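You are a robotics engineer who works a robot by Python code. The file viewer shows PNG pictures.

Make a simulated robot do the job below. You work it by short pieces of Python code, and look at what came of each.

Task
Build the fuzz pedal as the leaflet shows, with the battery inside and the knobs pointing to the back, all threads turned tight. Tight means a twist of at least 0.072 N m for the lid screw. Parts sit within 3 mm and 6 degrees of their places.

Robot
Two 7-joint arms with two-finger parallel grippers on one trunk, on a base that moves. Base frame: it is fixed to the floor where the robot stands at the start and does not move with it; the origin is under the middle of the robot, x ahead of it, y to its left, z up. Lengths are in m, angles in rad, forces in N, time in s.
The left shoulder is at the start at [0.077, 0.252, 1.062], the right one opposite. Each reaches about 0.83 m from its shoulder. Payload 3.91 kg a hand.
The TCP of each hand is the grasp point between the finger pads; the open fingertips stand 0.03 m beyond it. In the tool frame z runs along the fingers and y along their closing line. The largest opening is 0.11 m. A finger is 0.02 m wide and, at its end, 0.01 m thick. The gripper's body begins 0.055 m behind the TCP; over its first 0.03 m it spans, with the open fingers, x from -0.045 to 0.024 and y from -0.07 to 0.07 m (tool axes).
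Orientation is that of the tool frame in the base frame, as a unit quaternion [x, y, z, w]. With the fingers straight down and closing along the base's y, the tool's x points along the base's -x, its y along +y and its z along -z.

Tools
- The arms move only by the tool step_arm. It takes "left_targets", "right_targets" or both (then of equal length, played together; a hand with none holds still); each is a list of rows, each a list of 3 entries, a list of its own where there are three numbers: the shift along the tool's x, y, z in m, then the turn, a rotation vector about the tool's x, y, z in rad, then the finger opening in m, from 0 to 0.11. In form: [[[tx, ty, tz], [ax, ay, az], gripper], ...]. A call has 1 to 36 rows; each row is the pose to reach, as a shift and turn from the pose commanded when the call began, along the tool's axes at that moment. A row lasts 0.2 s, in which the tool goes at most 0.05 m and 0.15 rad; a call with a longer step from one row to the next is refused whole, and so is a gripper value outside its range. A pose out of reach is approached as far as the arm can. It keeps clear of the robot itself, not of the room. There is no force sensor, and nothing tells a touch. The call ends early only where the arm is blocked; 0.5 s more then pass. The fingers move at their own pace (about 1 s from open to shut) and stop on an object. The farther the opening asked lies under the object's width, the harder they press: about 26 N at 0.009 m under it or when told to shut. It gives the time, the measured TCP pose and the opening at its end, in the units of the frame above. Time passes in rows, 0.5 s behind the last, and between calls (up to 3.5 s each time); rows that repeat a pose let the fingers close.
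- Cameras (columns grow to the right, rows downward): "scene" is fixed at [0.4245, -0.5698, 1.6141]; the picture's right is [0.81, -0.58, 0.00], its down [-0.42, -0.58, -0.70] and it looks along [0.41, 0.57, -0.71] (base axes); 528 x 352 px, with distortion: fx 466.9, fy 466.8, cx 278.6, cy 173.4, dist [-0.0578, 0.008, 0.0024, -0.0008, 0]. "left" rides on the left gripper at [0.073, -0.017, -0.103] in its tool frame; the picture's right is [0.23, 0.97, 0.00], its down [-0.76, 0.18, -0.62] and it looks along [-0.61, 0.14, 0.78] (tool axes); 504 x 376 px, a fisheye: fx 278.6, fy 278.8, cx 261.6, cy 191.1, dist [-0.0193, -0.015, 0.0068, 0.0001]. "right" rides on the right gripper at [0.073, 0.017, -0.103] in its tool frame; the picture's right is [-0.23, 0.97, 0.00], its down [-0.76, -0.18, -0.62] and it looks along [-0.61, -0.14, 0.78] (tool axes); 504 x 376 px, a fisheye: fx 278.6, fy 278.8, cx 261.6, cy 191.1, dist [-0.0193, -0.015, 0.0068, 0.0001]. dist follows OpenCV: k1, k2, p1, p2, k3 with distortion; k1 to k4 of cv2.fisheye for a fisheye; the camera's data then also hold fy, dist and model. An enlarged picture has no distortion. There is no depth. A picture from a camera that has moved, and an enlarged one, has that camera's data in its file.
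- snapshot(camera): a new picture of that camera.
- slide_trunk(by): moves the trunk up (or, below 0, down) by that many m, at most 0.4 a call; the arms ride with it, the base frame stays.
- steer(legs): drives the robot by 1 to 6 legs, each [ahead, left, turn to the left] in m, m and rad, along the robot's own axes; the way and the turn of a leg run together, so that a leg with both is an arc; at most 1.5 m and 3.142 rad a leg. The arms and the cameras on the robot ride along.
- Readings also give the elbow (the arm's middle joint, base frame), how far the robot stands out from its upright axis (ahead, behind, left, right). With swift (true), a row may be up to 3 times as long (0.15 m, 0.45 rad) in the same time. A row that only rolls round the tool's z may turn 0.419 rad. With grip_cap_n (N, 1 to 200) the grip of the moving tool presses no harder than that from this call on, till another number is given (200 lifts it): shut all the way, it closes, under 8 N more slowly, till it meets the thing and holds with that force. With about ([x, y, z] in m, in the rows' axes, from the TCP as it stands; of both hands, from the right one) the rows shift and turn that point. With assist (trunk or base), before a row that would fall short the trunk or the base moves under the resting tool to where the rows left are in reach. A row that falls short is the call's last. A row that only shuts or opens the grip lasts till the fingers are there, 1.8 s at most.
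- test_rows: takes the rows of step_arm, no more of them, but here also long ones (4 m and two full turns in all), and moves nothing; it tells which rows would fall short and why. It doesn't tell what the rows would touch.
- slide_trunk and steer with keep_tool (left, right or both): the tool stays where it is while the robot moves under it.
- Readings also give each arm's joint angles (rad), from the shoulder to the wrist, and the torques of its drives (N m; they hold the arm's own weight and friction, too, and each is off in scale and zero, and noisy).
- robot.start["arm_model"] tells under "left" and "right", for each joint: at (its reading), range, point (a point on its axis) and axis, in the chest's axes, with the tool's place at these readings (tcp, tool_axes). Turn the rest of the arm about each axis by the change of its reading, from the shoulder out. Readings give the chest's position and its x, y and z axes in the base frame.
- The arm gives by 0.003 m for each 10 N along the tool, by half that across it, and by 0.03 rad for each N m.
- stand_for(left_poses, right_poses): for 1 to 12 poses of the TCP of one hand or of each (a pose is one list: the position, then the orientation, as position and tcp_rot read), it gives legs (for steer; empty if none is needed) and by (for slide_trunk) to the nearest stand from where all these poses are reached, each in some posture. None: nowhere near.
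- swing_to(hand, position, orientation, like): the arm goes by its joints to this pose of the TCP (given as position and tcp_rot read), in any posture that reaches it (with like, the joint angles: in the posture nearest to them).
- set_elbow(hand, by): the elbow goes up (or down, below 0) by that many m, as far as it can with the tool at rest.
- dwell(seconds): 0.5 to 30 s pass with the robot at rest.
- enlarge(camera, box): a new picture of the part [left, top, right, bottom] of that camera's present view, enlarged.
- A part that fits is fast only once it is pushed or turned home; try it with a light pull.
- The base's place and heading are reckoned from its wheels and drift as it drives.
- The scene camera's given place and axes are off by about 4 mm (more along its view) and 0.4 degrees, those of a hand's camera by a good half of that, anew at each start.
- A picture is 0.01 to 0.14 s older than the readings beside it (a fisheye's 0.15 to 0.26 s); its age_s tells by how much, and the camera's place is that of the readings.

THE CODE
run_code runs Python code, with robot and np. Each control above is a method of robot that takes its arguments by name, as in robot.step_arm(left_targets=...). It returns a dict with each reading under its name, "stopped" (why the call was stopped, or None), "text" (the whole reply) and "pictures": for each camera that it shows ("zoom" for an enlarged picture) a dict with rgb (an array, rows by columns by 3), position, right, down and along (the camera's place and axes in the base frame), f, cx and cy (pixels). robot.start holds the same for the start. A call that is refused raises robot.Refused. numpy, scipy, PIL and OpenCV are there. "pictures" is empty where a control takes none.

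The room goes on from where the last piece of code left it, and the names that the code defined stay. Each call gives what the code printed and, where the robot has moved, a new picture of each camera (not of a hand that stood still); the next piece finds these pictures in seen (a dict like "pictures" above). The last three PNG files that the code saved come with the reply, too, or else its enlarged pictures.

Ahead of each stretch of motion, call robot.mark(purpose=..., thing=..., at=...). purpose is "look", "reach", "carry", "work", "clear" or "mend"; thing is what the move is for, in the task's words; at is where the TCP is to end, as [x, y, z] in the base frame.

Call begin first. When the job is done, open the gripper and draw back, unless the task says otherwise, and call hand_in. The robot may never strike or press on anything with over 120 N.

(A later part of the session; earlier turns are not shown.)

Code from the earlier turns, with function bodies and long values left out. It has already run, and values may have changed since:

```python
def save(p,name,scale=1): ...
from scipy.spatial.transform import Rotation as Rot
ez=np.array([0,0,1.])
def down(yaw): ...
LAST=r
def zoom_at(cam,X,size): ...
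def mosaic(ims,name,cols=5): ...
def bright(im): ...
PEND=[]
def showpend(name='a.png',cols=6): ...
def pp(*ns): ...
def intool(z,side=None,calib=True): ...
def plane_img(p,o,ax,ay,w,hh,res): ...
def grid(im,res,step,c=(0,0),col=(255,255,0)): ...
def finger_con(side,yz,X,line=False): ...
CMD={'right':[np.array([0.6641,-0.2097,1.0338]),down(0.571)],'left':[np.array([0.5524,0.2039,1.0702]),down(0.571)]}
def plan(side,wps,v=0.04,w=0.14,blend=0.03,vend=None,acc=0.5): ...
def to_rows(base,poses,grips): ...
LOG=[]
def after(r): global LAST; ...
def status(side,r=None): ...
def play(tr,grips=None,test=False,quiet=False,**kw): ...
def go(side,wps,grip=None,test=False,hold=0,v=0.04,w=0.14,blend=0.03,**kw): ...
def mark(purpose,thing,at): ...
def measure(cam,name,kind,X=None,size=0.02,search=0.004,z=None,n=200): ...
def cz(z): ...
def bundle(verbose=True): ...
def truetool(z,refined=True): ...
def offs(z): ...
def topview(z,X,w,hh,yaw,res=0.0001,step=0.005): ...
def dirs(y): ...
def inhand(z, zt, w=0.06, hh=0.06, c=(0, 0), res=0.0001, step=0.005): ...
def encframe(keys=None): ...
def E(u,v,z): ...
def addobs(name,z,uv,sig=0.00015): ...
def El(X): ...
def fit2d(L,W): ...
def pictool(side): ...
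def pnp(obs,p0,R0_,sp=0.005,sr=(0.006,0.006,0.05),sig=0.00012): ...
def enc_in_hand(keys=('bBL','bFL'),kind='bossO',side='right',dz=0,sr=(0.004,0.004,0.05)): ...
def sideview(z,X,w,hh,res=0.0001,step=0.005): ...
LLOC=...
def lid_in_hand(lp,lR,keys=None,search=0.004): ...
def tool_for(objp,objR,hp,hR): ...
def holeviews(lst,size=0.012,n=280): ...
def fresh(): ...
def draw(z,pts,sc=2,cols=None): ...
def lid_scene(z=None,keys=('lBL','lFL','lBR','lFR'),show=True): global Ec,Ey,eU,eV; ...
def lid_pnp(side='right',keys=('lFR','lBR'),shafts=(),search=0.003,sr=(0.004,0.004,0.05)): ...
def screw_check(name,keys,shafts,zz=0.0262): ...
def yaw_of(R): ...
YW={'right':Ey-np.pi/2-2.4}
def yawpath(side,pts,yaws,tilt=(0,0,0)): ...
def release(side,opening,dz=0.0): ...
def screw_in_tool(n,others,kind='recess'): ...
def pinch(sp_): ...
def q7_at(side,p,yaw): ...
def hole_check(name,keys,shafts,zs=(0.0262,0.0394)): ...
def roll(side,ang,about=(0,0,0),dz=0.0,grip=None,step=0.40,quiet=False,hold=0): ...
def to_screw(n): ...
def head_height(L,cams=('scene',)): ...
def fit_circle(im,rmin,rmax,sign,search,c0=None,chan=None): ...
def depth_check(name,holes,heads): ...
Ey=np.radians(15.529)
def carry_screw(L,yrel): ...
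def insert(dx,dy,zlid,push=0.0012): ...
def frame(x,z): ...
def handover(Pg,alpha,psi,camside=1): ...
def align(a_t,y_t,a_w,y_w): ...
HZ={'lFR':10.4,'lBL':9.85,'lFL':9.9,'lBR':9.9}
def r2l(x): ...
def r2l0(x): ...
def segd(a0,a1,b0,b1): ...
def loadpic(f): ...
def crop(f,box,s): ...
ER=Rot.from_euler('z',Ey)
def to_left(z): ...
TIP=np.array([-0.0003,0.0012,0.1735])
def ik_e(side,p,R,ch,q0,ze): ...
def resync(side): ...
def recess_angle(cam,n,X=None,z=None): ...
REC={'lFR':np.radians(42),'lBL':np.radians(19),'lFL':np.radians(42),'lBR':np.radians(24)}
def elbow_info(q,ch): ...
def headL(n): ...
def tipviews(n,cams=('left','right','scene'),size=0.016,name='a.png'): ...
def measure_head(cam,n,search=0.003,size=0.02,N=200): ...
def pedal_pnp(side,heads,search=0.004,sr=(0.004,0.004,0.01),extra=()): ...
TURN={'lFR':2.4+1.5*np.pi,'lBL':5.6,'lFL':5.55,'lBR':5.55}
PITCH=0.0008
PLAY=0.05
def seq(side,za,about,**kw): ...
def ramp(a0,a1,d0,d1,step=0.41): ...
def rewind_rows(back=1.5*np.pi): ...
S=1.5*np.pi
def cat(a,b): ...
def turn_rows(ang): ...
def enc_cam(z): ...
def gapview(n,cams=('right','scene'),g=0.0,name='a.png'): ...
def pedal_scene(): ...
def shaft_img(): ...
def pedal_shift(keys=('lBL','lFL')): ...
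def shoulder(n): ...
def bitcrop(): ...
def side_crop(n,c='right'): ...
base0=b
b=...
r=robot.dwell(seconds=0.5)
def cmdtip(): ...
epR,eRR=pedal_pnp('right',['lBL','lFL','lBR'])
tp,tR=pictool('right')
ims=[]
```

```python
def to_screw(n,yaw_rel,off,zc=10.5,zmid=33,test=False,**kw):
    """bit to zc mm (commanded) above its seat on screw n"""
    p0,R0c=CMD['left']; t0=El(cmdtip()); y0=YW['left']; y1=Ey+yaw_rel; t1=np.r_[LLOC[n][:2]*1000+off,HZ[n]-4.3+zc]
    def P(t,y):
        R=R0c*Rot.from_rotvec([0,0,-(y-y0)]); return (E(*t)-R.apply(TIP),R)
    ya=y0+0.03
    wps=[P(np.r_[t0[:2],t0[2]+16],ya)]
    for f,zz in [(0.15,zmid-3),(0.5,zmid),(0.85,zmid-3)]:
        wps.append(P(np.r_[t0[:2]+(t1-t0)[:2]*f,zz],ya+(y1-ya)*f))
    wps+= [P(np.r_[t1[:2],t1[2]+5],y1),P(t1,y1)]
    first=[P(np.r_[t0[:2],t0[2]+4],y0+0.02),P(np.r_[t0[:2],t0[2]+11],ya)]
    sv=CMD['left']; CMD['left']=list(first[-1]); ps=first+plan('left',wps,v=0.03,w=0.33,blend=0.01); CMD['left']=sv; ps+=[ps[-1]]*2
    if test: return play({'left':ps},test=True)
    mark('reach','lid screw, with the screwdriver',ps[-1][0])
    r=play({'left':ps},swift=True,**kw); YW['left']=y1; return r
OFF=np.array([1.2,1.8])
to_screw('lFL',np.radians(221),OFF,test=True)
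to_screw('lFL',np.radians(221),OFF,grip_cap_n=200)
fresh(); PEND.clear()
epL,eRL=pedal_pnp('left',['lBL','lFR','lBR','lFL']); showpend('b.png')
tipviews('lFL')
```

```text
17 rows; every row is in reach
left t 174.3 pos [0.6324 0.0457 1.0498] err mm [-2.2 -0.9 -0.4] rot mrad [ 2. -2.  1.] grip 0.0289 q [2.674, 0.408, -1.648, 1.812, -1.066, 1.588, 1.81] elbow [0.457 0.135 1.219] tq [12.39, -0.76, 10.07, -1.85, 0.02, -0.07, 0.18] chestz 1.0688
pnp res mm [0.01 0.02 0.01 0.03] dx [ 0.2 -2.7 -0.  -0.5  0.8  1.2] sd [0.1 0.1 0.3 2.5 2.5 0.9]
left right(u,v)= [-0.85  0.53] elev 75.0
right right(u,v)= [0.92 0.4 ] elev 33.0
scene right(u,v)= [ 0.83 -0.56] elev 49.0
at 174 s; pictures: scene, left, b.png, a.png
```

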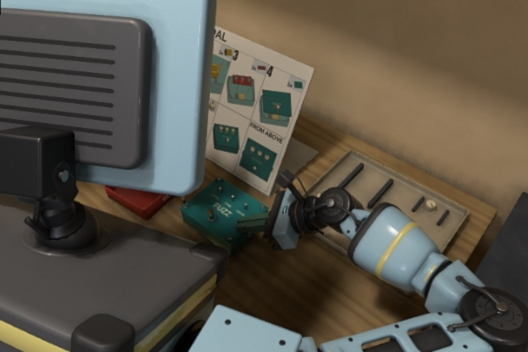

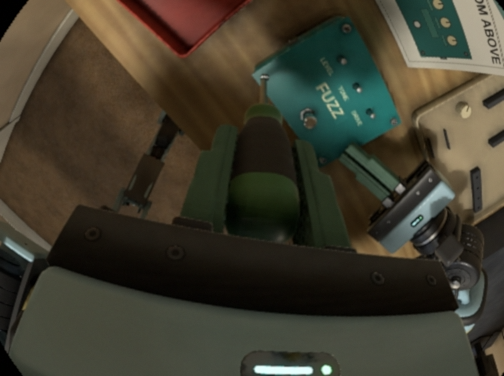

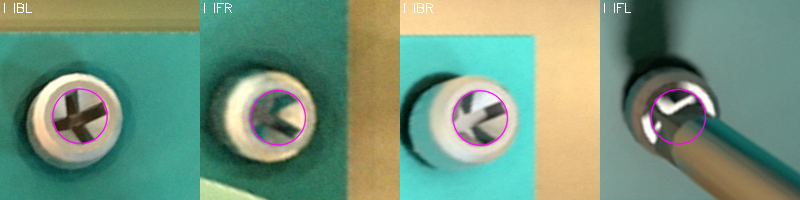

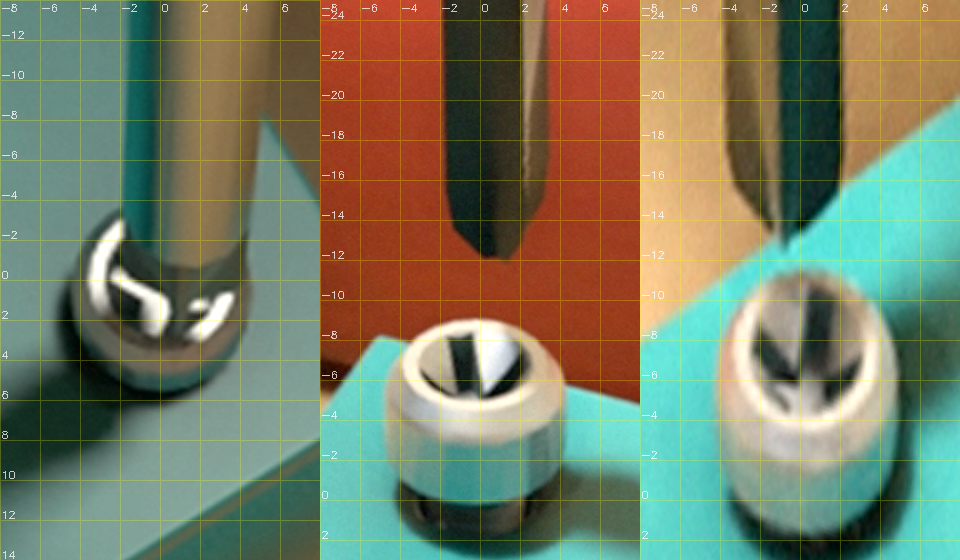

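```python
print('tip - head (enc mm) by left cam',eRL.inv().apply(TIP-headL('lFL'))*1000, 'tilt of tool in enc',eRL.inv().apply([0,0,1]).round(4))
print('yaw of tool x in enc',np.degrees(np.arctan2(*eRL.inv().apply([-1,0,0])[1::-1]))%90)
z=zoom_at('left',CMD['left'][0]+CMD['left'][1].apply(TIP),0.02)
save(inhand(z,TIP[2],0.016,0.024,c=(0.004,0.0012),res=0.00004,step=0.002),'a.png')
```

```text
tip - head (enc mm) by left cam [-0.5793  1.7021  5.2814] tilt of tool in enc [ 0.0067  0.0015 -1.    ]
yaw of tool x in enc 41.31199059584935
at 174 s; pictures: a.png
```

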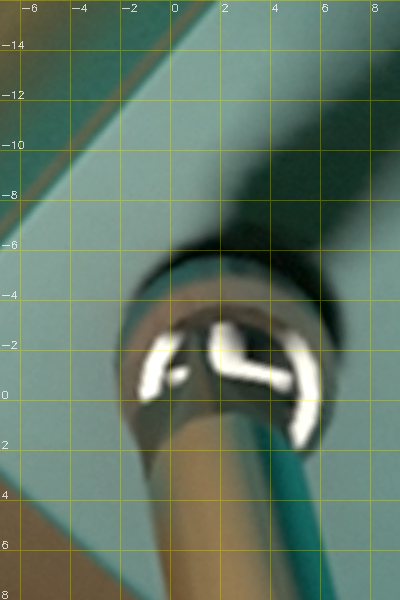

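```python
def seat(corr,dz=10.5):
    p0,R=CMD['left']; c=ER.apply([corr[0]/1000,corr[1]/1000,0])
    ps=[(p0+c+[0,0,-d/1000],R) for d in (1.5,3.5,dz-3,dz,dz)]
    mark('work','lid screw',ps[-1][0]); return play({'left':ps})
seat((0.2,-2.0))
fresh(); tipviews('lFL'); print(shoulder('lFL'))
```

```text
left t 175.4 pos [0.6335 0.0435 1.0446] err mm [-1.9 -1.2  4.9] rot mrad [ 7.  1. -1.] grip 0.0289 q [2.667, 0.396, -1.653, 1.815, -1.077, 1.581, 1.819] elbow [0.457 0.132 1.218] tq [10.02, -2.14, 6.43, -0.92, 0.08, -0.51, 0.26] chestz 1.069
left right(u,v)= [-0.85  0.53] elev 75.0
right right(u,v)= [0.92 0.4 ] elev 33.0
scene right(u,v)= [ 0.83 -0.56] elev 49.0
18.9
at 175 s; pictures: scene, left, a.png
```

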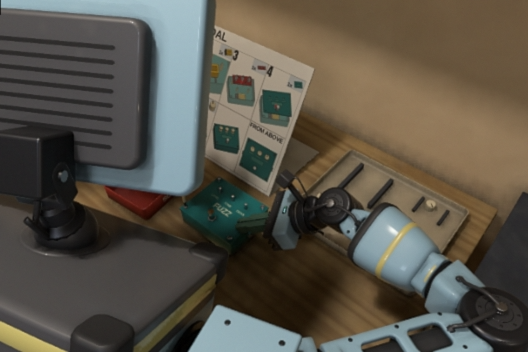

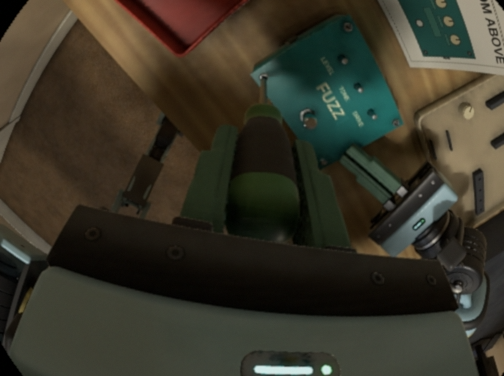

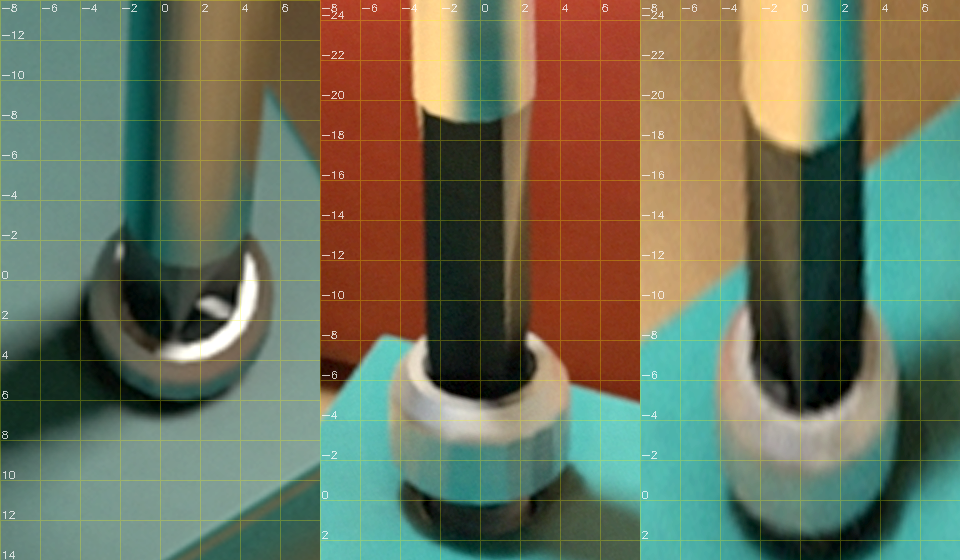

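```python
PEND.clear()
epL,eRL=pedal_pnp('left',['lBL','lFR','lBR']); 
print('tip - head (enc mm) by left cam',eRL.inv().apply(TIP-headL('lFL'))*1000)
print(pictool('left')[0],LAST['left_position'])
z=zoom_at('left',CMD['left'][0]+CMD['left'][1].apply(TIP),0.02)
save(inhand(z,TIP[2],0.016,0.024,c=(0.004,0.0012),res=0.00004,step=0.002),'a.png')
```

```text
pnp res mm [0.02 0.04 0.04] dx [ 0.8 -1.6  0.3 -0.7  1.   3.8] sd [0.1 0.2 0.4 2.9 3.5 1.4]
tip - head (enc mm) by left cam [-0.8802 -0.6336 -1.4042]
[0.6325 0.0441 1.0423] [0.6335, 0.0435, 1.0446]
at 175 s; pictures: a.png
```

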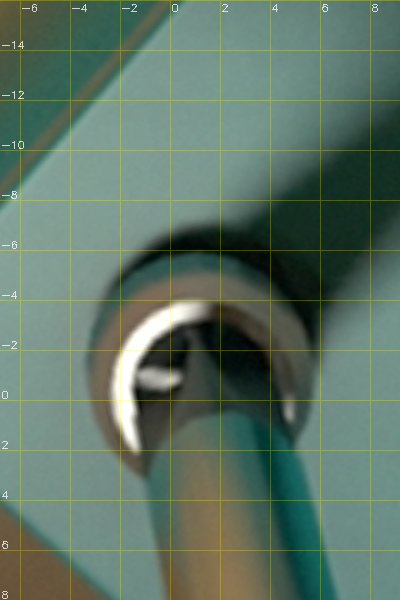

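```python
print(LAST["left joints allow a turn about the tool's z of"])
def stroke(n,a,back=S):
    rows=turn_rows(a)
    if back: rows=cat(rows,rewind_rows(back))
    r=seq('left',rows,TIP); TURN[n]+=a; HZ[n]=max(7.45,HZ[n]-a/2/np.pi*0.8); fresh(); print(n,'TURN',round(TURN[n],2),'HZ',round(HZ[n],2),'shoulder',shoulder(n)); return r
base0=pedal_shift(('lBL','lBR'))
stroke('lFL',4.5)
print((pedal_shift(('lBL','lBR'))-base0).round(2))
tipviews('lFL')
```

```text
[4.887, -1.222]
left t 182.1 pos [0.6346 0.0425 1.0415] err mm [-0.6 -2.   2.4] rot mrad [ 9. -0. -2.] grip 0.0289 q [2.69, 0.391, -1.689, 1.817, -1.061, 1.552, 2.021] elbow [0.458 0.13  1.227] tq [10.38, -2.5, 7.8, -0.93, 0.06, -0.34, 0.3] chestz 1.0708
lFL TURN 10.05 HZ 9.33 shoulder 17.25
[[-0.08 -0.12  0.04]
 [-0.09 -0.19  0.01]]
left right(u,v)= [-0.84  0.55] elev 75.0
right right(u,v)= [0.92 0.4 ] elev 33.0
scene right(u,v)= [ 0.83 -0.56] elev 49.0
at 182 s; pictures: scene, left, a.png
```

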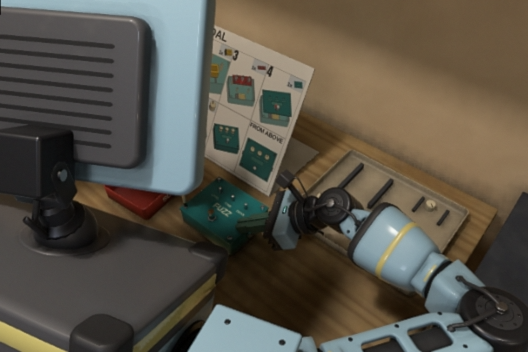

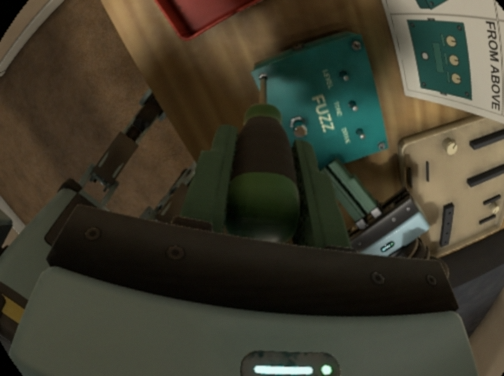

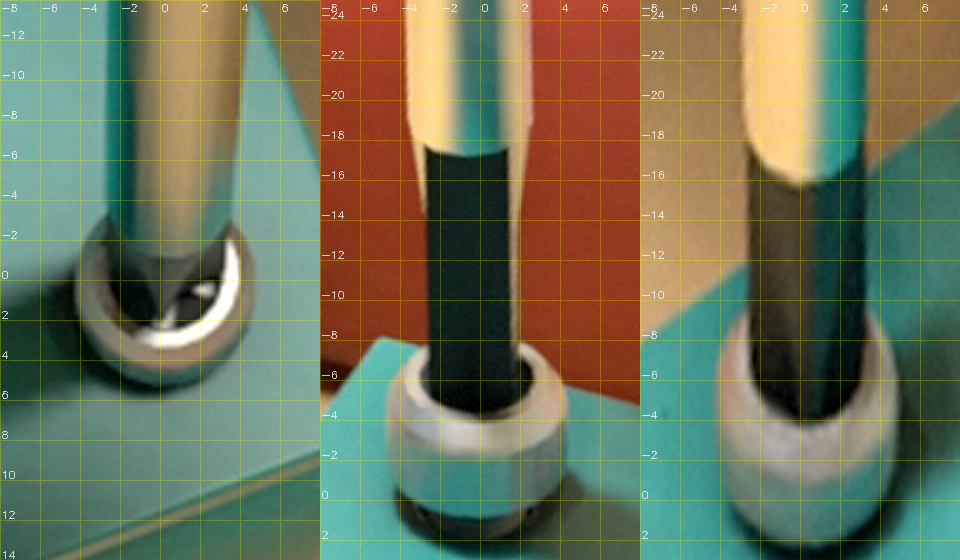

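```python
def strokes(n,k,keys):
    s0=shoulder(n); b0=pedal_shift(keys); ims=[side_crop(n)]
    for i in range(k):
        r=stroke(n,S); s1=shoulder(n); b=pedal_shift(keys); ims.append(side_crop(n)); sh=np.linalg.norm(b-b0,axis=1).max(); print(' drop',round(s0-s1,2),'pedal',round(sh,2))
        if r['stopped'] or not (0.1<s0-s1<1.3) or sh>1.0: print('CHECK'); break
        s0=s1
    save(np.hstack(ims),'b.png')
strokes('lFL',3,('lBL','lBR'))
tipviews('lFL')
```

```text
left t 188.8 pos [0.633  0.0438 1.0421] err mm [-2.2 -0.7  3.6] rot mrad [ 7. -1. -5.] grip 0.0289 q [2.684, 0.398, -1.682, 1.822, -1.066, 1.553, 2.018] elbow [0.453 0.132 1.222] tq [10.26, -0.63, 6.96, -0.77, 0.03, -0.17, 0.23] chestz 1.0711
lFL TURN 14.76 HZ 8.73 shoulder 16.65
 drop 0.6 pedal 0.22
left t 195.5 pos [0.6342 0.0446 1.0411] err mm [-1.   0.1  3.2] rot mrad [-1.  0.  5.] grip 0.0289 q [2.688, 0.401, -1.693, 1.822, -1.059, 1.543, 2.019] elbow [0.456 0.134 1.225] tq [10.4, -1.92, 7.69, -0.43, 0.05, -0.26, 0.3] chestz 1.0714
lFL TURN 19.47 HZ 8.13 shoulder 15.95
 drop 0.7 pedal 0.05
left t 202.1 pos [0.634  0.0458 1.0405] err mm [-1.2  1.3  3.2] rot mrad [ 1.  1. -5.] grip 0.0289 q [2.669, 0.4, -1.677, 1.822, -1.073, 1.555, 2.019] elbow [0.459 0.134 1.216] tq [10.21, -0.57, 7.62, -1.12, -0.01, -0.12, 0.22] chestz 1.072
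lFL TURN 24.19 HZ 7.53 shoulder 15.649999999999999
 drop 0.3 pedal 0.03
left right(u,v)= [-0.84  0.55] elev 75.0
right right(u,v)= [0.92 0.4 ] elev 33.0
scene right(u,v)= [ 0.83 -0.56] elev 49.0
at 202 s; pictures: scene, b.png, a.png
```

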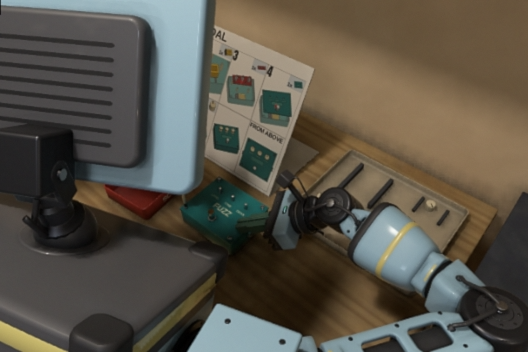

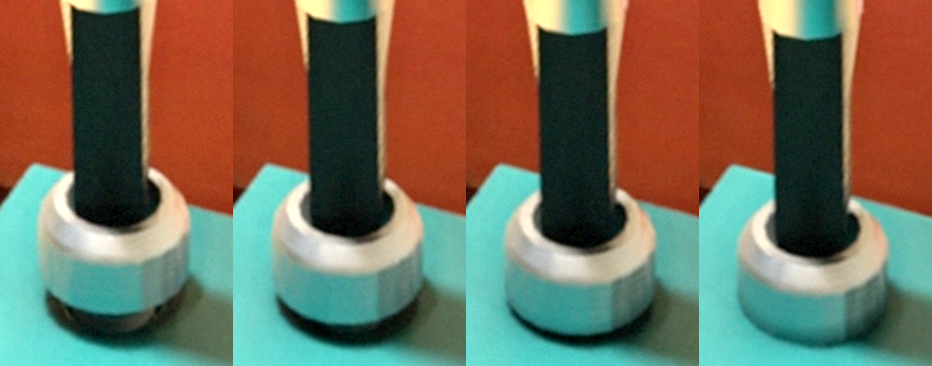

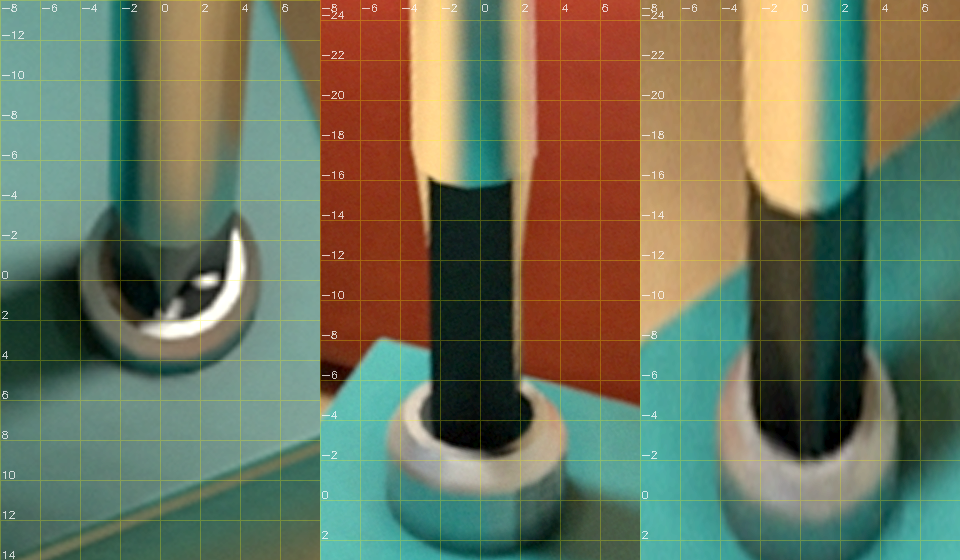

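```python
def tighten(n,steps,keys,first=True,stop=0.07):
    b0=pedal_shift(keys); ims=[np.vstack([bitcrop(),side_crop(n)])]
    for k,a in enumerate(steps):
        rows=ramp(0,a+(PLAY if (k==0 and first) else 0),0,0.0); r=seq('left',rows,TIP); TURN[n]+=a
        b=pedal_shift(keys); sh=np.linalg.norm(b-b0,axis=1).max(); tq=r['left_joint torques'][6]
        print('  turn',round(TURN[n],2),'pedal',round(sh,2),'tq',tq,'shoulder',round(shoulder(n),2)); ims.append(np.vstack([bitcrop(),side_crop(n)]))
        if sh>1.0 or tq<stop or r['stopped']: break
    HZ[n]=7.45; save(np.hstack(ims),'a.png')
tighten('lFL',[1.6,0.8,0.8],('lBL','lBR'),stop=0.03)
```

```text
left t 203.7 pos [0.6352 0.0452 1.0411] err mm [-1.8  0.4  3.8] rot mrad [5. 0. 5.] grip 0.0289 q [2.482, 0.396, -1.452, 1.819, -1.201, 1.728, 0.457] elbow [0.48  0.141 1.172] tq [10.48, -2.28, 8.59, -0.19, -0.07, -0.32, 0.2] chestz 1.0703
  turn 25.79 pedal 0.48 tq 0.2 shoulder 15.3
left t 204.5 pos [0.6363 0.044  1.04  ] err mm [-1.2  0.1  2.7] rot mrad [ 7.  1. 10.] grip 0.0287 q [2.412, 0.382, -1.37, 1.817, -1.25, 1.798, -0.312] elbow [0.489 0.14  1.153] tq [11.52, -2.58, 7.77, 0.05, -0.1, -0.69, 0.16] chestz 1.0702
  turn 26.59 pedal 0.45 tq 0.16 shoulder 15.35
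left t 205.3 pos [0.6368 0.0434 1.0395] err mm [-0.3  0.4  2.2] rot mrad [ 9.  6. 11.] grip 0.0287 q [2.41, 0.377, -1.375, 1.812, -1.248, 1.796, -1.114] elbow [0.486 0.137 1.156] tq [10.75, -2.32, 8.26, 0.22, 0.12, -0.61, -0.02] chestz 1.0722
  turn 27.39 pedal 0.79 tq -0.02 shoulder 14.95
at 205 s; pictures: scene, left, a.png
```

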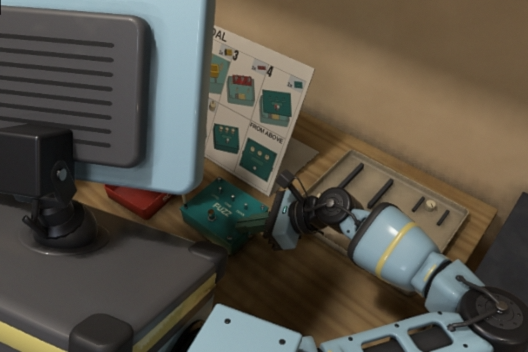

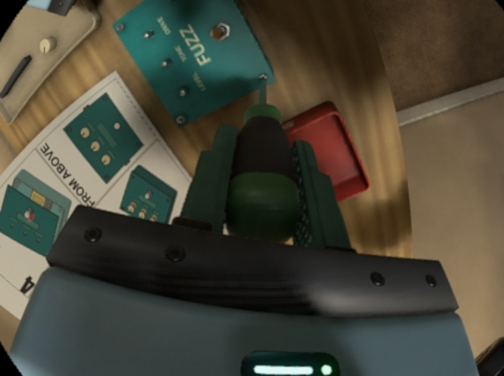

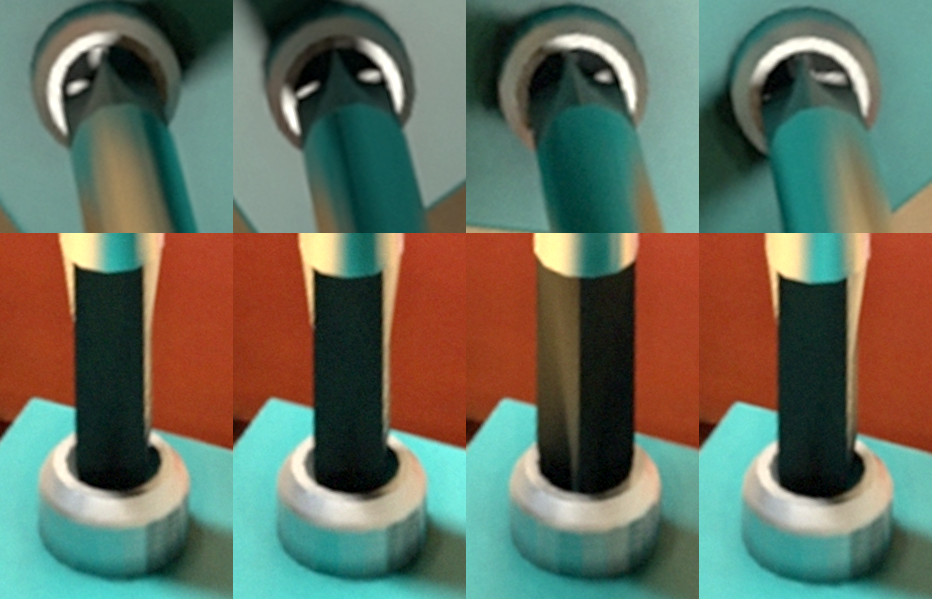

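```python
to_screw('lBL',np.radians(199),np.array([1.4,0.0]),zmid=25,test=True)
to_screw('lBL',np.radians(199),np.array([1.4,0.0]),zmid=25)
fresh(); PEND.clear()
epL,eRL=pedal_pnp('left',['lFL','lFR','lBR']); epR,eRR=pedal_pnp('right',['lBL','lFL','lBR']); showpend('b.png')
print('tip - head (enc mm) by left cam',eRL.inv().apply(TIP-headL('lBL'))*1000,'yaw',np.degrees(np.arctan2(*eRL.inv().apply([-1,0,0])[1::-1]))%90)
tipviews('lBL')
```

```text
15 rows; every row is in reach
left t 208.3 pos [0.732  0.0701 1.0513] err mm [-0.1 -1.8  1.2] rot mrad [ 6.  1. -2.] grip 0.0287 q [2.651, 0.199, -1.775, 1.358, -1.066, 1.592, 1.147] elbow [0.49  0.078 1.22 ] tq [14.43, 2.15, 9.98, -1.58, -0.02, -0.02, 0.21] chestz 1.0711
pnp res mm [0.79 1.32 1.02] dx [  2.6  -3.5  -6.4  -4.5  51.7 -23.3] sd [0.2 0.1 0.3 3.2 2.6 2. ]
pnp res mm [0.04 0.02 0.02] dx [ 0.6  0.7 -0.7 -1.9 -0.4 -1.4] sd [0.2 0.1 0.4 1.5 3.1 2.2]
tip - head (enc mm) by left cam [ 0.4727 -6.1968 -3.6146] yaw 17.736430622714636
left right(u,v)= [-0.43  0.9 ] elev 73.0
right right(u,v)= [ 1.  -0.1] elev 36.0
scene right(u,v)= [ 0.76 -0.65] elev 46.0
at 208 s; pictures: scene, left, b.png, a.png
```

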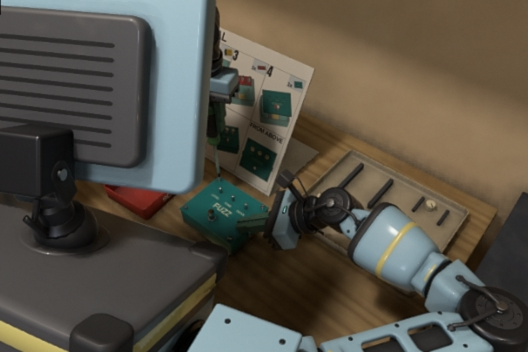

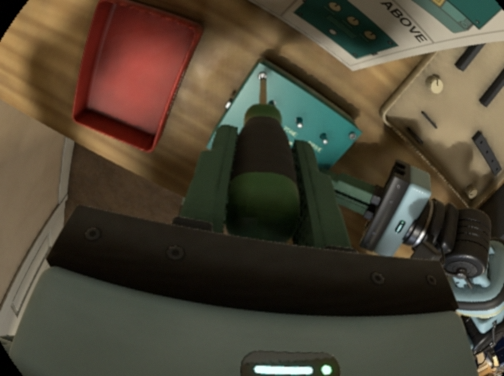

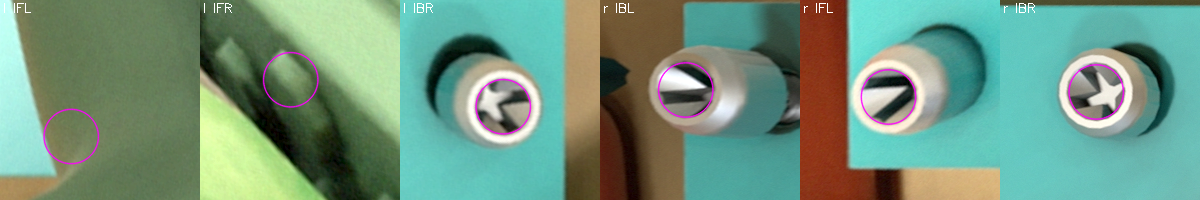

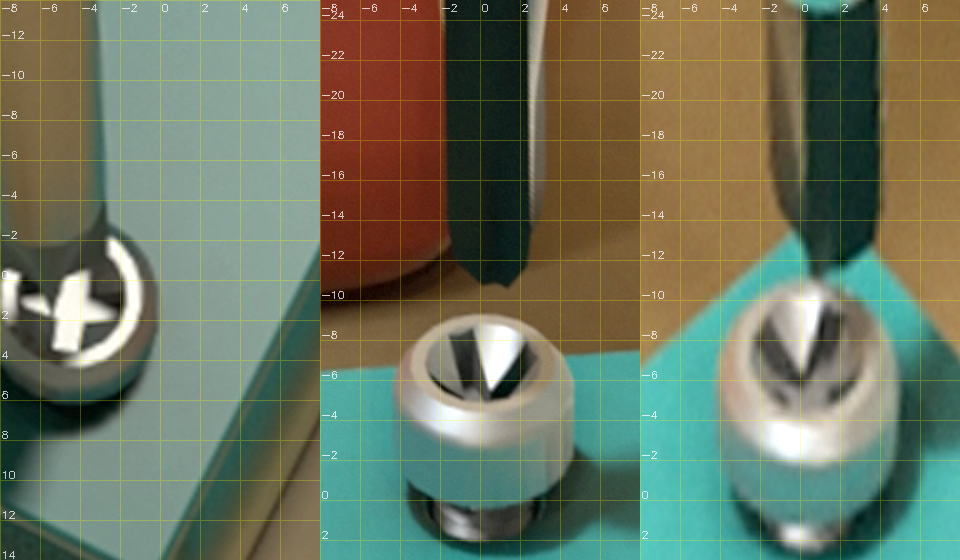

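```python
seat((-0.3,1.3))
fresh(); PEND.clear()
epL,eRL=pedal_pnp('left',['lBL','lBR'])
tipviews('lBL'); print(shoulder('lBL'), LAST["left joints allow a turn about the tool's z of"])
```

```text
left t 209.4 pos [0.7301 0.0718 1.0418] err mm [-1.3 -1.3  2.2] rot mrad [ 2. -0. -4.] grip 0.0287 q [2.639, 0.208, -1.778, 1.375, -1.075, 1.578, 1.15] elbow [0.494 0.082 1.219] tq [12.58, -0.51, 6.62, -0.67, -0.07, -0.02, 0.29] chestz 1.0712
pnp res mm [0.02 0.01] dx [ 0.9 -1.6 -1.  -0.8 -0.1  0.8] sd [0.2 0.2 0.6 3.9 4.  1.6]
left right(u,v)= [-0.56  0.83] elev 75.0
right right(u,v)= [ 1.  -0.1] elev 36.0
scene right(u,v)= [ 0.76 -0.65] elev 46.0
18.9 [4.189, -2.094]
at 209 s; pictures: scene, left, a.png
```

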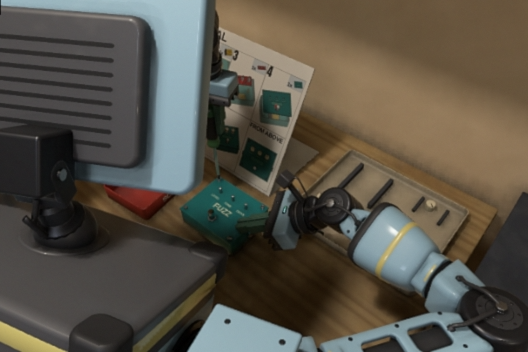

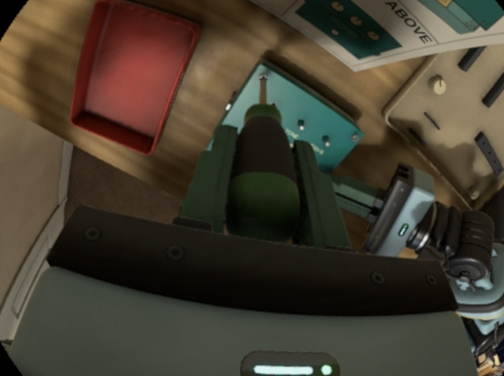

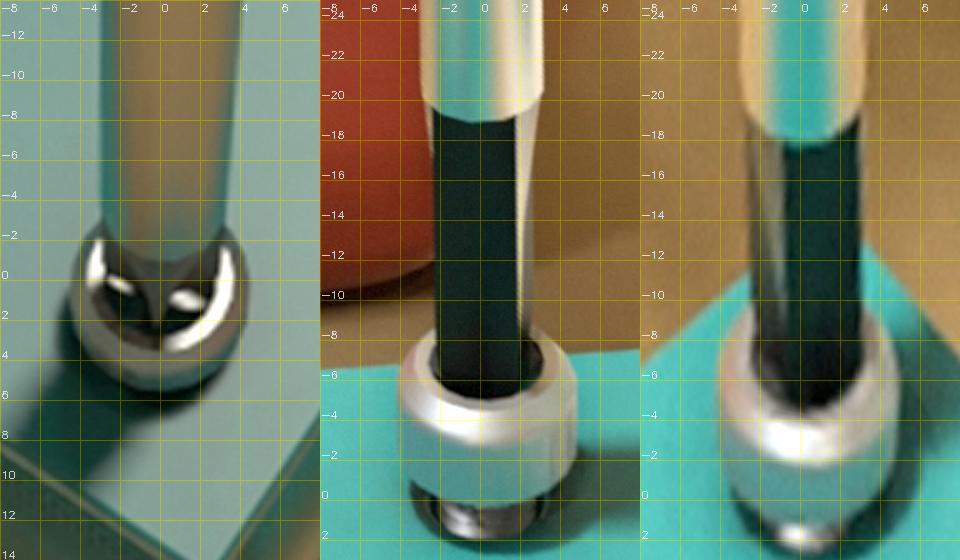

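```python
i0=side_crop('lBL'); base0=pedal_shift(('lFL','lBR'))
stroke('lBL',3.85)
print((pedal_shift(('lFL','lBR'))-base0).round(2), LAST["left joints allow a turn about the tool's z of"])
save(np.hstack([i0,side_crop('lBL')]),'b.png')
tipviews('lBL',('right','scene'))
```

```text
left t 215.7 pos [0.7312 0.0703 1.0424] err mm [ 0.5 -2.1  3.2] rot mrad [ 7.  1. -3.] grip 0.0287 q [2.704, 0.187, -1.873, 1.375, -0.997, 1.52, 1.983] elbow [0.486 0.072 1.233] tq [12.4, 0.05, 6.85, -1.86, 0.03, -0.03, 0.25] chestz 1.0702
lBL TURN 9.45 HZ 9.36 shoulder 17.4
[[-0.02 -0.1   0.  ]
 [ 0.01 -0.09  0.05]] [5.061, -1.222]
right right(u,v)= [ 1.  -0.1] elev 36.0
scene right(u,v)= [ 0.76 -0.65] elev 46.0
at 216 s; pictures: scene, left, b.png, a.png
```

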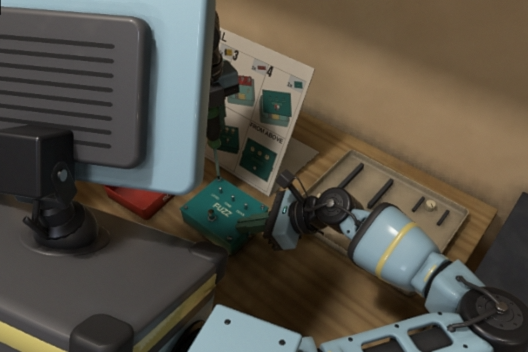

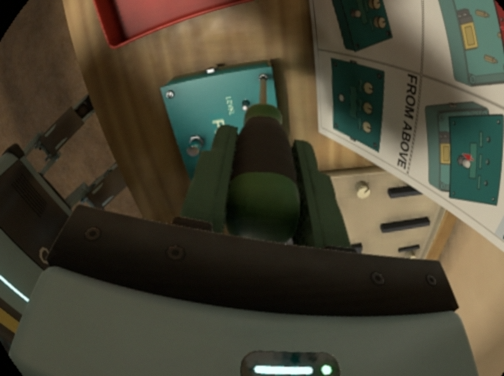

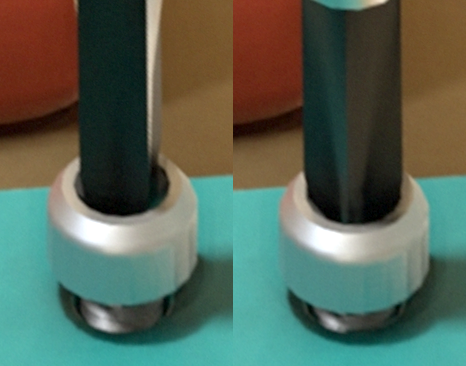

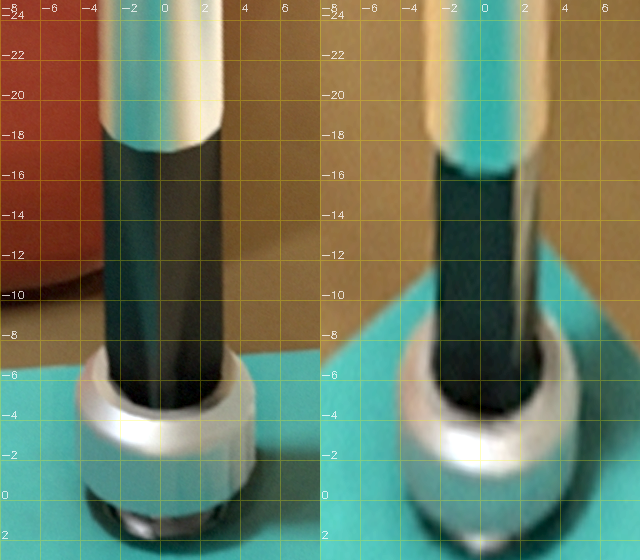

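```python
strokes('lBL',3,('lFL','lBR'))
tipviews('lBL',('right','scene'))
```

```text
left t 222.3 pos [0.73   0.07   1.0412] err mm [-0.7 -2.4  2.6] rot mrad [ 7. -5. -2.] grip 0.0287 q [2.702, 0.194, -1.873, 1.386, -1.0, 1.511, 1.988] elbow [0.487 0.077 1.23 ] tq [11.73, 0.04, 6.21, -1.15, 0.02, 0.08, 0.2] chestz 1.0707
lBL TURN 14.16 HZ 8.76 shoulder 16.9
 drop 0.5 pedal 0.04
left t 228.9 pos [0.7295 0.0705 1.0423] err mm [-1.2 -1.9  4.3] rot mrad [ 2. -6. -3.] grip 0.0287 q [2.707, 0.195, -1.88, 1.388, -0.993, 1.506, 1.981] elbow [0.488 0.076 1.232] tq [11.57, 0.23, 6.88, -1.74, -0.02, 0.0, 0.24] chestz 1.071
lBL TURN 18.87 HZ 8.16 shoulder 16.4
 drop 0.5 pedal 0.04
left t 235.8 pos [0.7291 0.0719 1.0412] err mm [-1.6 -0.5  3.8] rot mrad [-1. -8. -3.] grip 0.0287 q [2.707, 0.199, -1.881, 1.391, -0.993, 1.503, 1.983] elbow [0.486 0.077 1.232] tq [12.08, 0.31, 6.74, -1.76, -0.17, 0.16, 0.19] chestz 1.0711
lBL TURN 23.59 HZ 7.56 shoulder 15.85
 drop 0.55 pedal 0.44
right right(u,v)= [ 1.  -0.1] elev 36.0
scene right(u,v)= [ 0.76 -0.65] elev 46.0
at 236 s; pictures: scene, b.png, a.png
```

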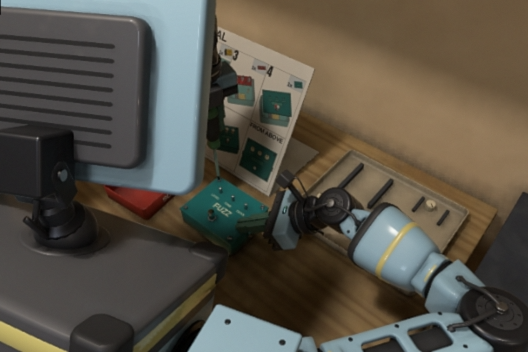

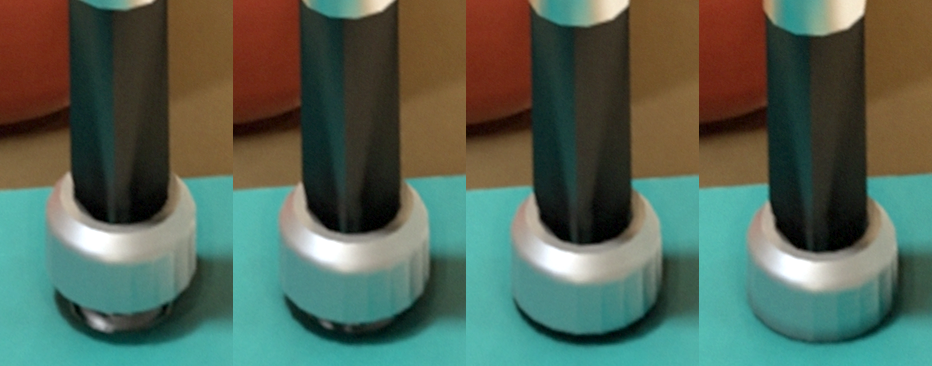

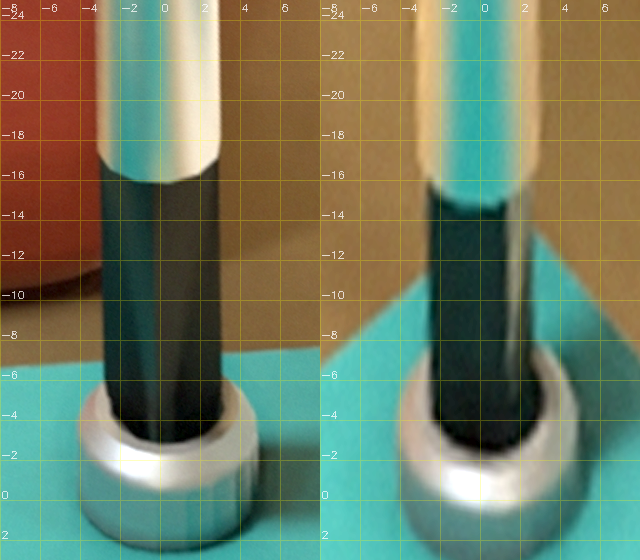

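```python
tighten('lBL',[2.3,0.8,0.7],('lFL','lBR'),stop=0.03)
```

```text
left t 237.7 pos [0.7325 0.0714 1.041 ] err mm [-0.5 -1.1  3.6] rot mrad [-2.  0.  1.] grip 0.0289 q [2.522, 0.222, -1.6, 1.372, -1.213, 1.691, -0.284] elbow [0.506 0.087 1.181] tq [12.31, -0.22, 7.57, 0.3, -0.09, -0.25, 0.16] chestz 1.0678
  turn 25.89 pedal 0.44 tq 0.16 shoulder 15.75
left t 238.5 pos [0.7331 0.0706 1.0397] err mm [ 0.1 -0.9  2.3] rot mrad [2. 7. 8.] grip 0.0289 q [2.464, 0.209, -1.517, 1.356, -1.281, 1.758, -1.061] elbow [0.512 0.088 1.167] tq [11.54, -0.17, 7.28, 0.79, -0.14, -0.5, 0.1] chestz 1.0678
  turn 26.69 pedal 0.39 tq 0.1 shoulder 15.6
left t 239.4 pos [0.7323 0.0718 1.0399] err mm [-0.2  0.9  2.5] rot mrad [-7.  1. 12.] grip 0.029 q [2.416, 0.218, -1.463, 1.372, -1.326, 1.78, -1.744] elbow [0.518 0.089 1.158] tq [12.51, 0.05, 7.91, 1.27, -0.06, -0.2, -0.02] chestz 1.0732
  turn 27.39 pedal 0.53 tq -0.02 shoulder 15.5
at 239 s; pictures: scene, left, a.png
```

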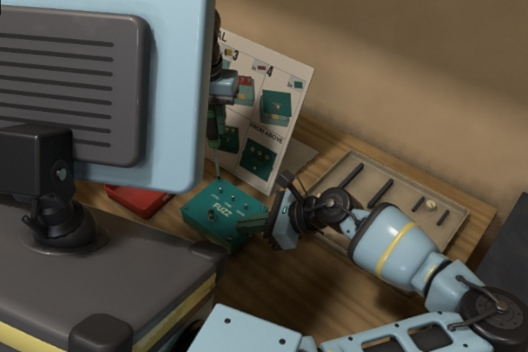

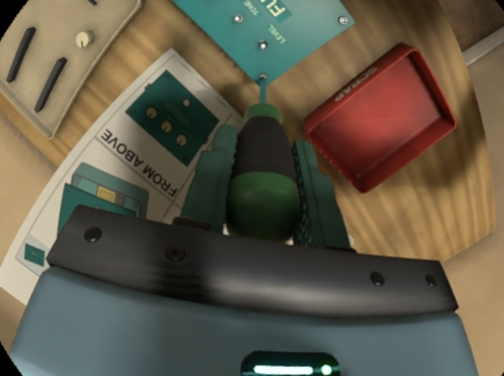

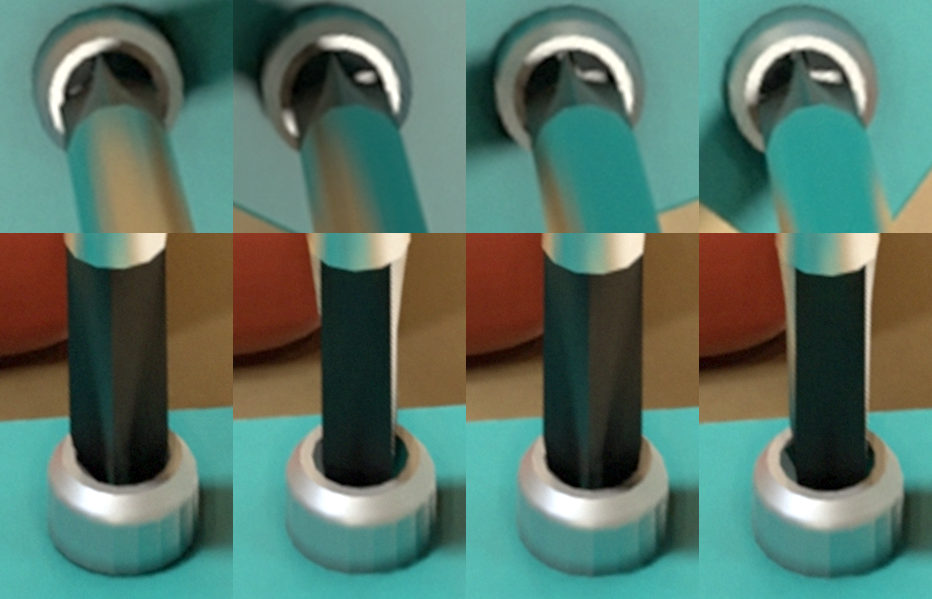

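```python
pr,Rr=CMD['right']
for nm,x in [('cam',[0.073,0.017,-0.103]),('body+y',[0.024,0.07,-0.055]),('body-y',[0.024,-0.07,-0.055]),('body2+y',[0.03,0.07,-0.12]),('body2-y',[0.03,-0.07,-0.12]),('wrist',[0,0,-0.2]),('wrist2',[0,0,-0.28])]:
    X=pr+Rr.apply(x); e=El(X); print(nm,e.round(0),'z',X[2].round(3),'radial from BR',np.linalg.norm(e[:2]-[50,-62.5]).round(0),'from FR',np.linalg.norm(e[:2]-[-50,-62.5]).round(0))
to_screw('lBR',np.radians(204),np.array([1.2,1.2]),zmid=25,test=True)
```

```text
cam [  30. -128.  139.] z 0.999 radial from BR 68.0 from FR 103.0
body+y [ 70. -88.  73.] z 0.933 radial from BR 32.0 from FR 122.0
body-y [ -57. -147.   73.] z 0.934 radial from BR 136.0 from FR 85.0
body2+y [  93. -137.  108.] z 0.969 radial from BR 86.0 from FR 161.0
body2-y [ -34. -196.  109.] z 0.969 radial from BR 158.0 from FR 135.0
wrist [  65. -244.  120.] z 0.98 radial from BR 182.0 from FR 215.0
wrist2 [  95. -308.  157.] z 1.018 radial from BR 249.0 from FR 285.0
16 rows; every row is in reach
at 239 s; pictures: scene
```

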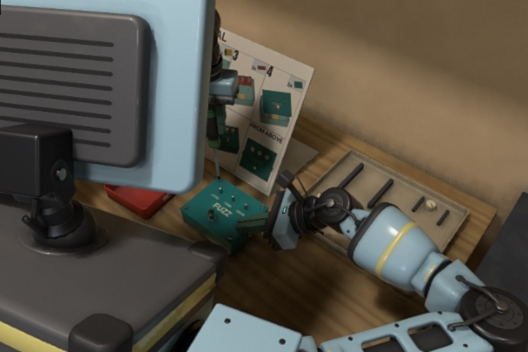

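```python
to_screw('lBR',np.radians(204),np.array([1.2,1.2]),zmid=25)
fresh(); PEND.clear()
epL,eRL=pedal_pnp('left',['lBR']); epR,eRR=pedal_pnp('right',['lBL','lFL','lBR']); showpend('b.png')
print('tip - head (enc mm) by left cam',eRL.inv().apply(TIP-headL('lBR'))*1000,'yaw',np.degrees(np.arctan2(*eRL.inv().apply([-1,0,0])[1::-1]))%90)
tipviews('lBR')
```

```text
left t 242.7 pos [ 0.7641 -0.0502  1.0499] err mm [-0.8 -2.8 -0.3] rot mrad [ 3.  3. -6.] grip 0.029 q [2.672, -0.108, -1.752, 1.157, -0.997, 1.581, 1.339] elbow [ 0.517 -0.024  1.223] tq [13.16, 6.61, 7.79, -2.09, -0.02, -0.16, 0.18] chestz 1.0686
pnp res mm [0.] dx [ 0.3 -1.1  0.2  0.  -0.  -1.2] sd [0.9 0.3 1.9 4.  4.  9.3]
pnp res mm [0.07 0.05 0.04] dx [ 0.7  0.5 -0.8 -0.3 -2.  -0.8] sd [0.2 0.1 0.4 1.5 3.1 2.1]
tip - head (enc mm) by left cam [ 0.1745 -0.1048  4.9515] yaw 23.77074986791706
left right(u,v)= [-0.62  0.78] elev 75.0
right right(u,v)= [ 0.96 -0.27] elev 64.0
scene right(u,v)= [ 0.67 -0.75] elev 50.0
at 243 s; pictures: scene, left, b.png, a.png
```

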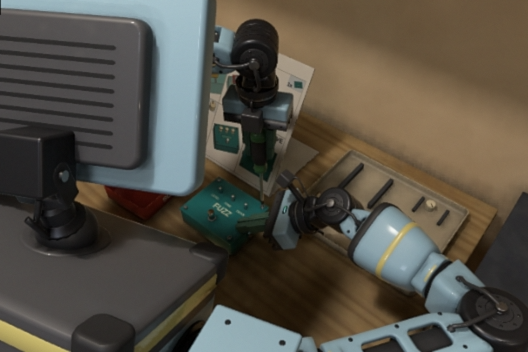

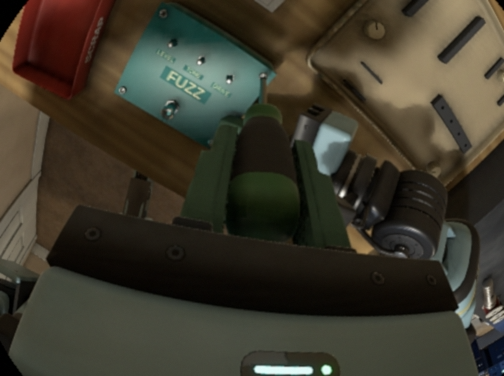

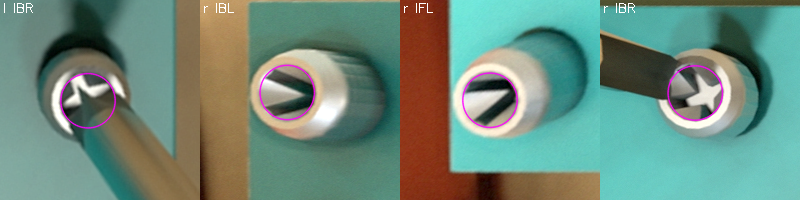

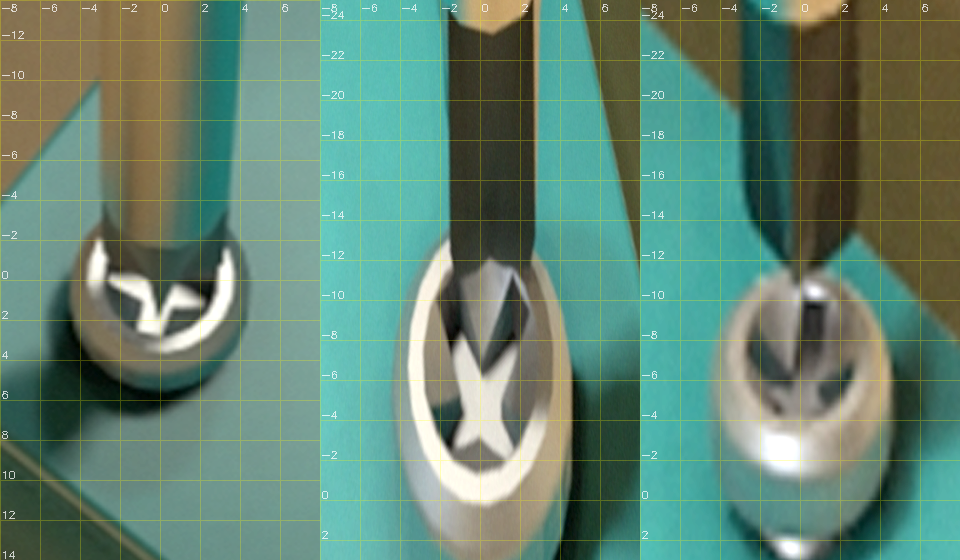

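```python
seat((-0.3,-0.2))
fresh(); i0=side_crop('lBR'); j0=side_crop('lBR','scene'); s0=shoulder('lBR'); print(s0,LAST["left joints allow a turn about the tool's z of"])
tipviews('lBR')
```

```text
left t 243.8 pos [ 0.7639 -0.049   1.043 ] err mm [-0.8 -1.3  3.3] rot mrad [-3.  2. -5.] grip 0.029 q [2.66, -0.101, -1.756, 1.171, -1.002, 1.567, 1.34] elbow [ 0.516 -0.019  1.216] tq [10.49, 3.95, 5.02, -0.38, -0.22, -0.19, 0.32] chestz 1.0688
15.75 [4.363, -1.745]
left right(u,v)= [-0.62  0.78] elev 75.0
right right(u,v)= [ 0.96 -0.27] elev 64.0
scene right(u,v)= [ 0.67 -0.75] elev 50.0
at 244 s; pictures: scene, left, a.png
```

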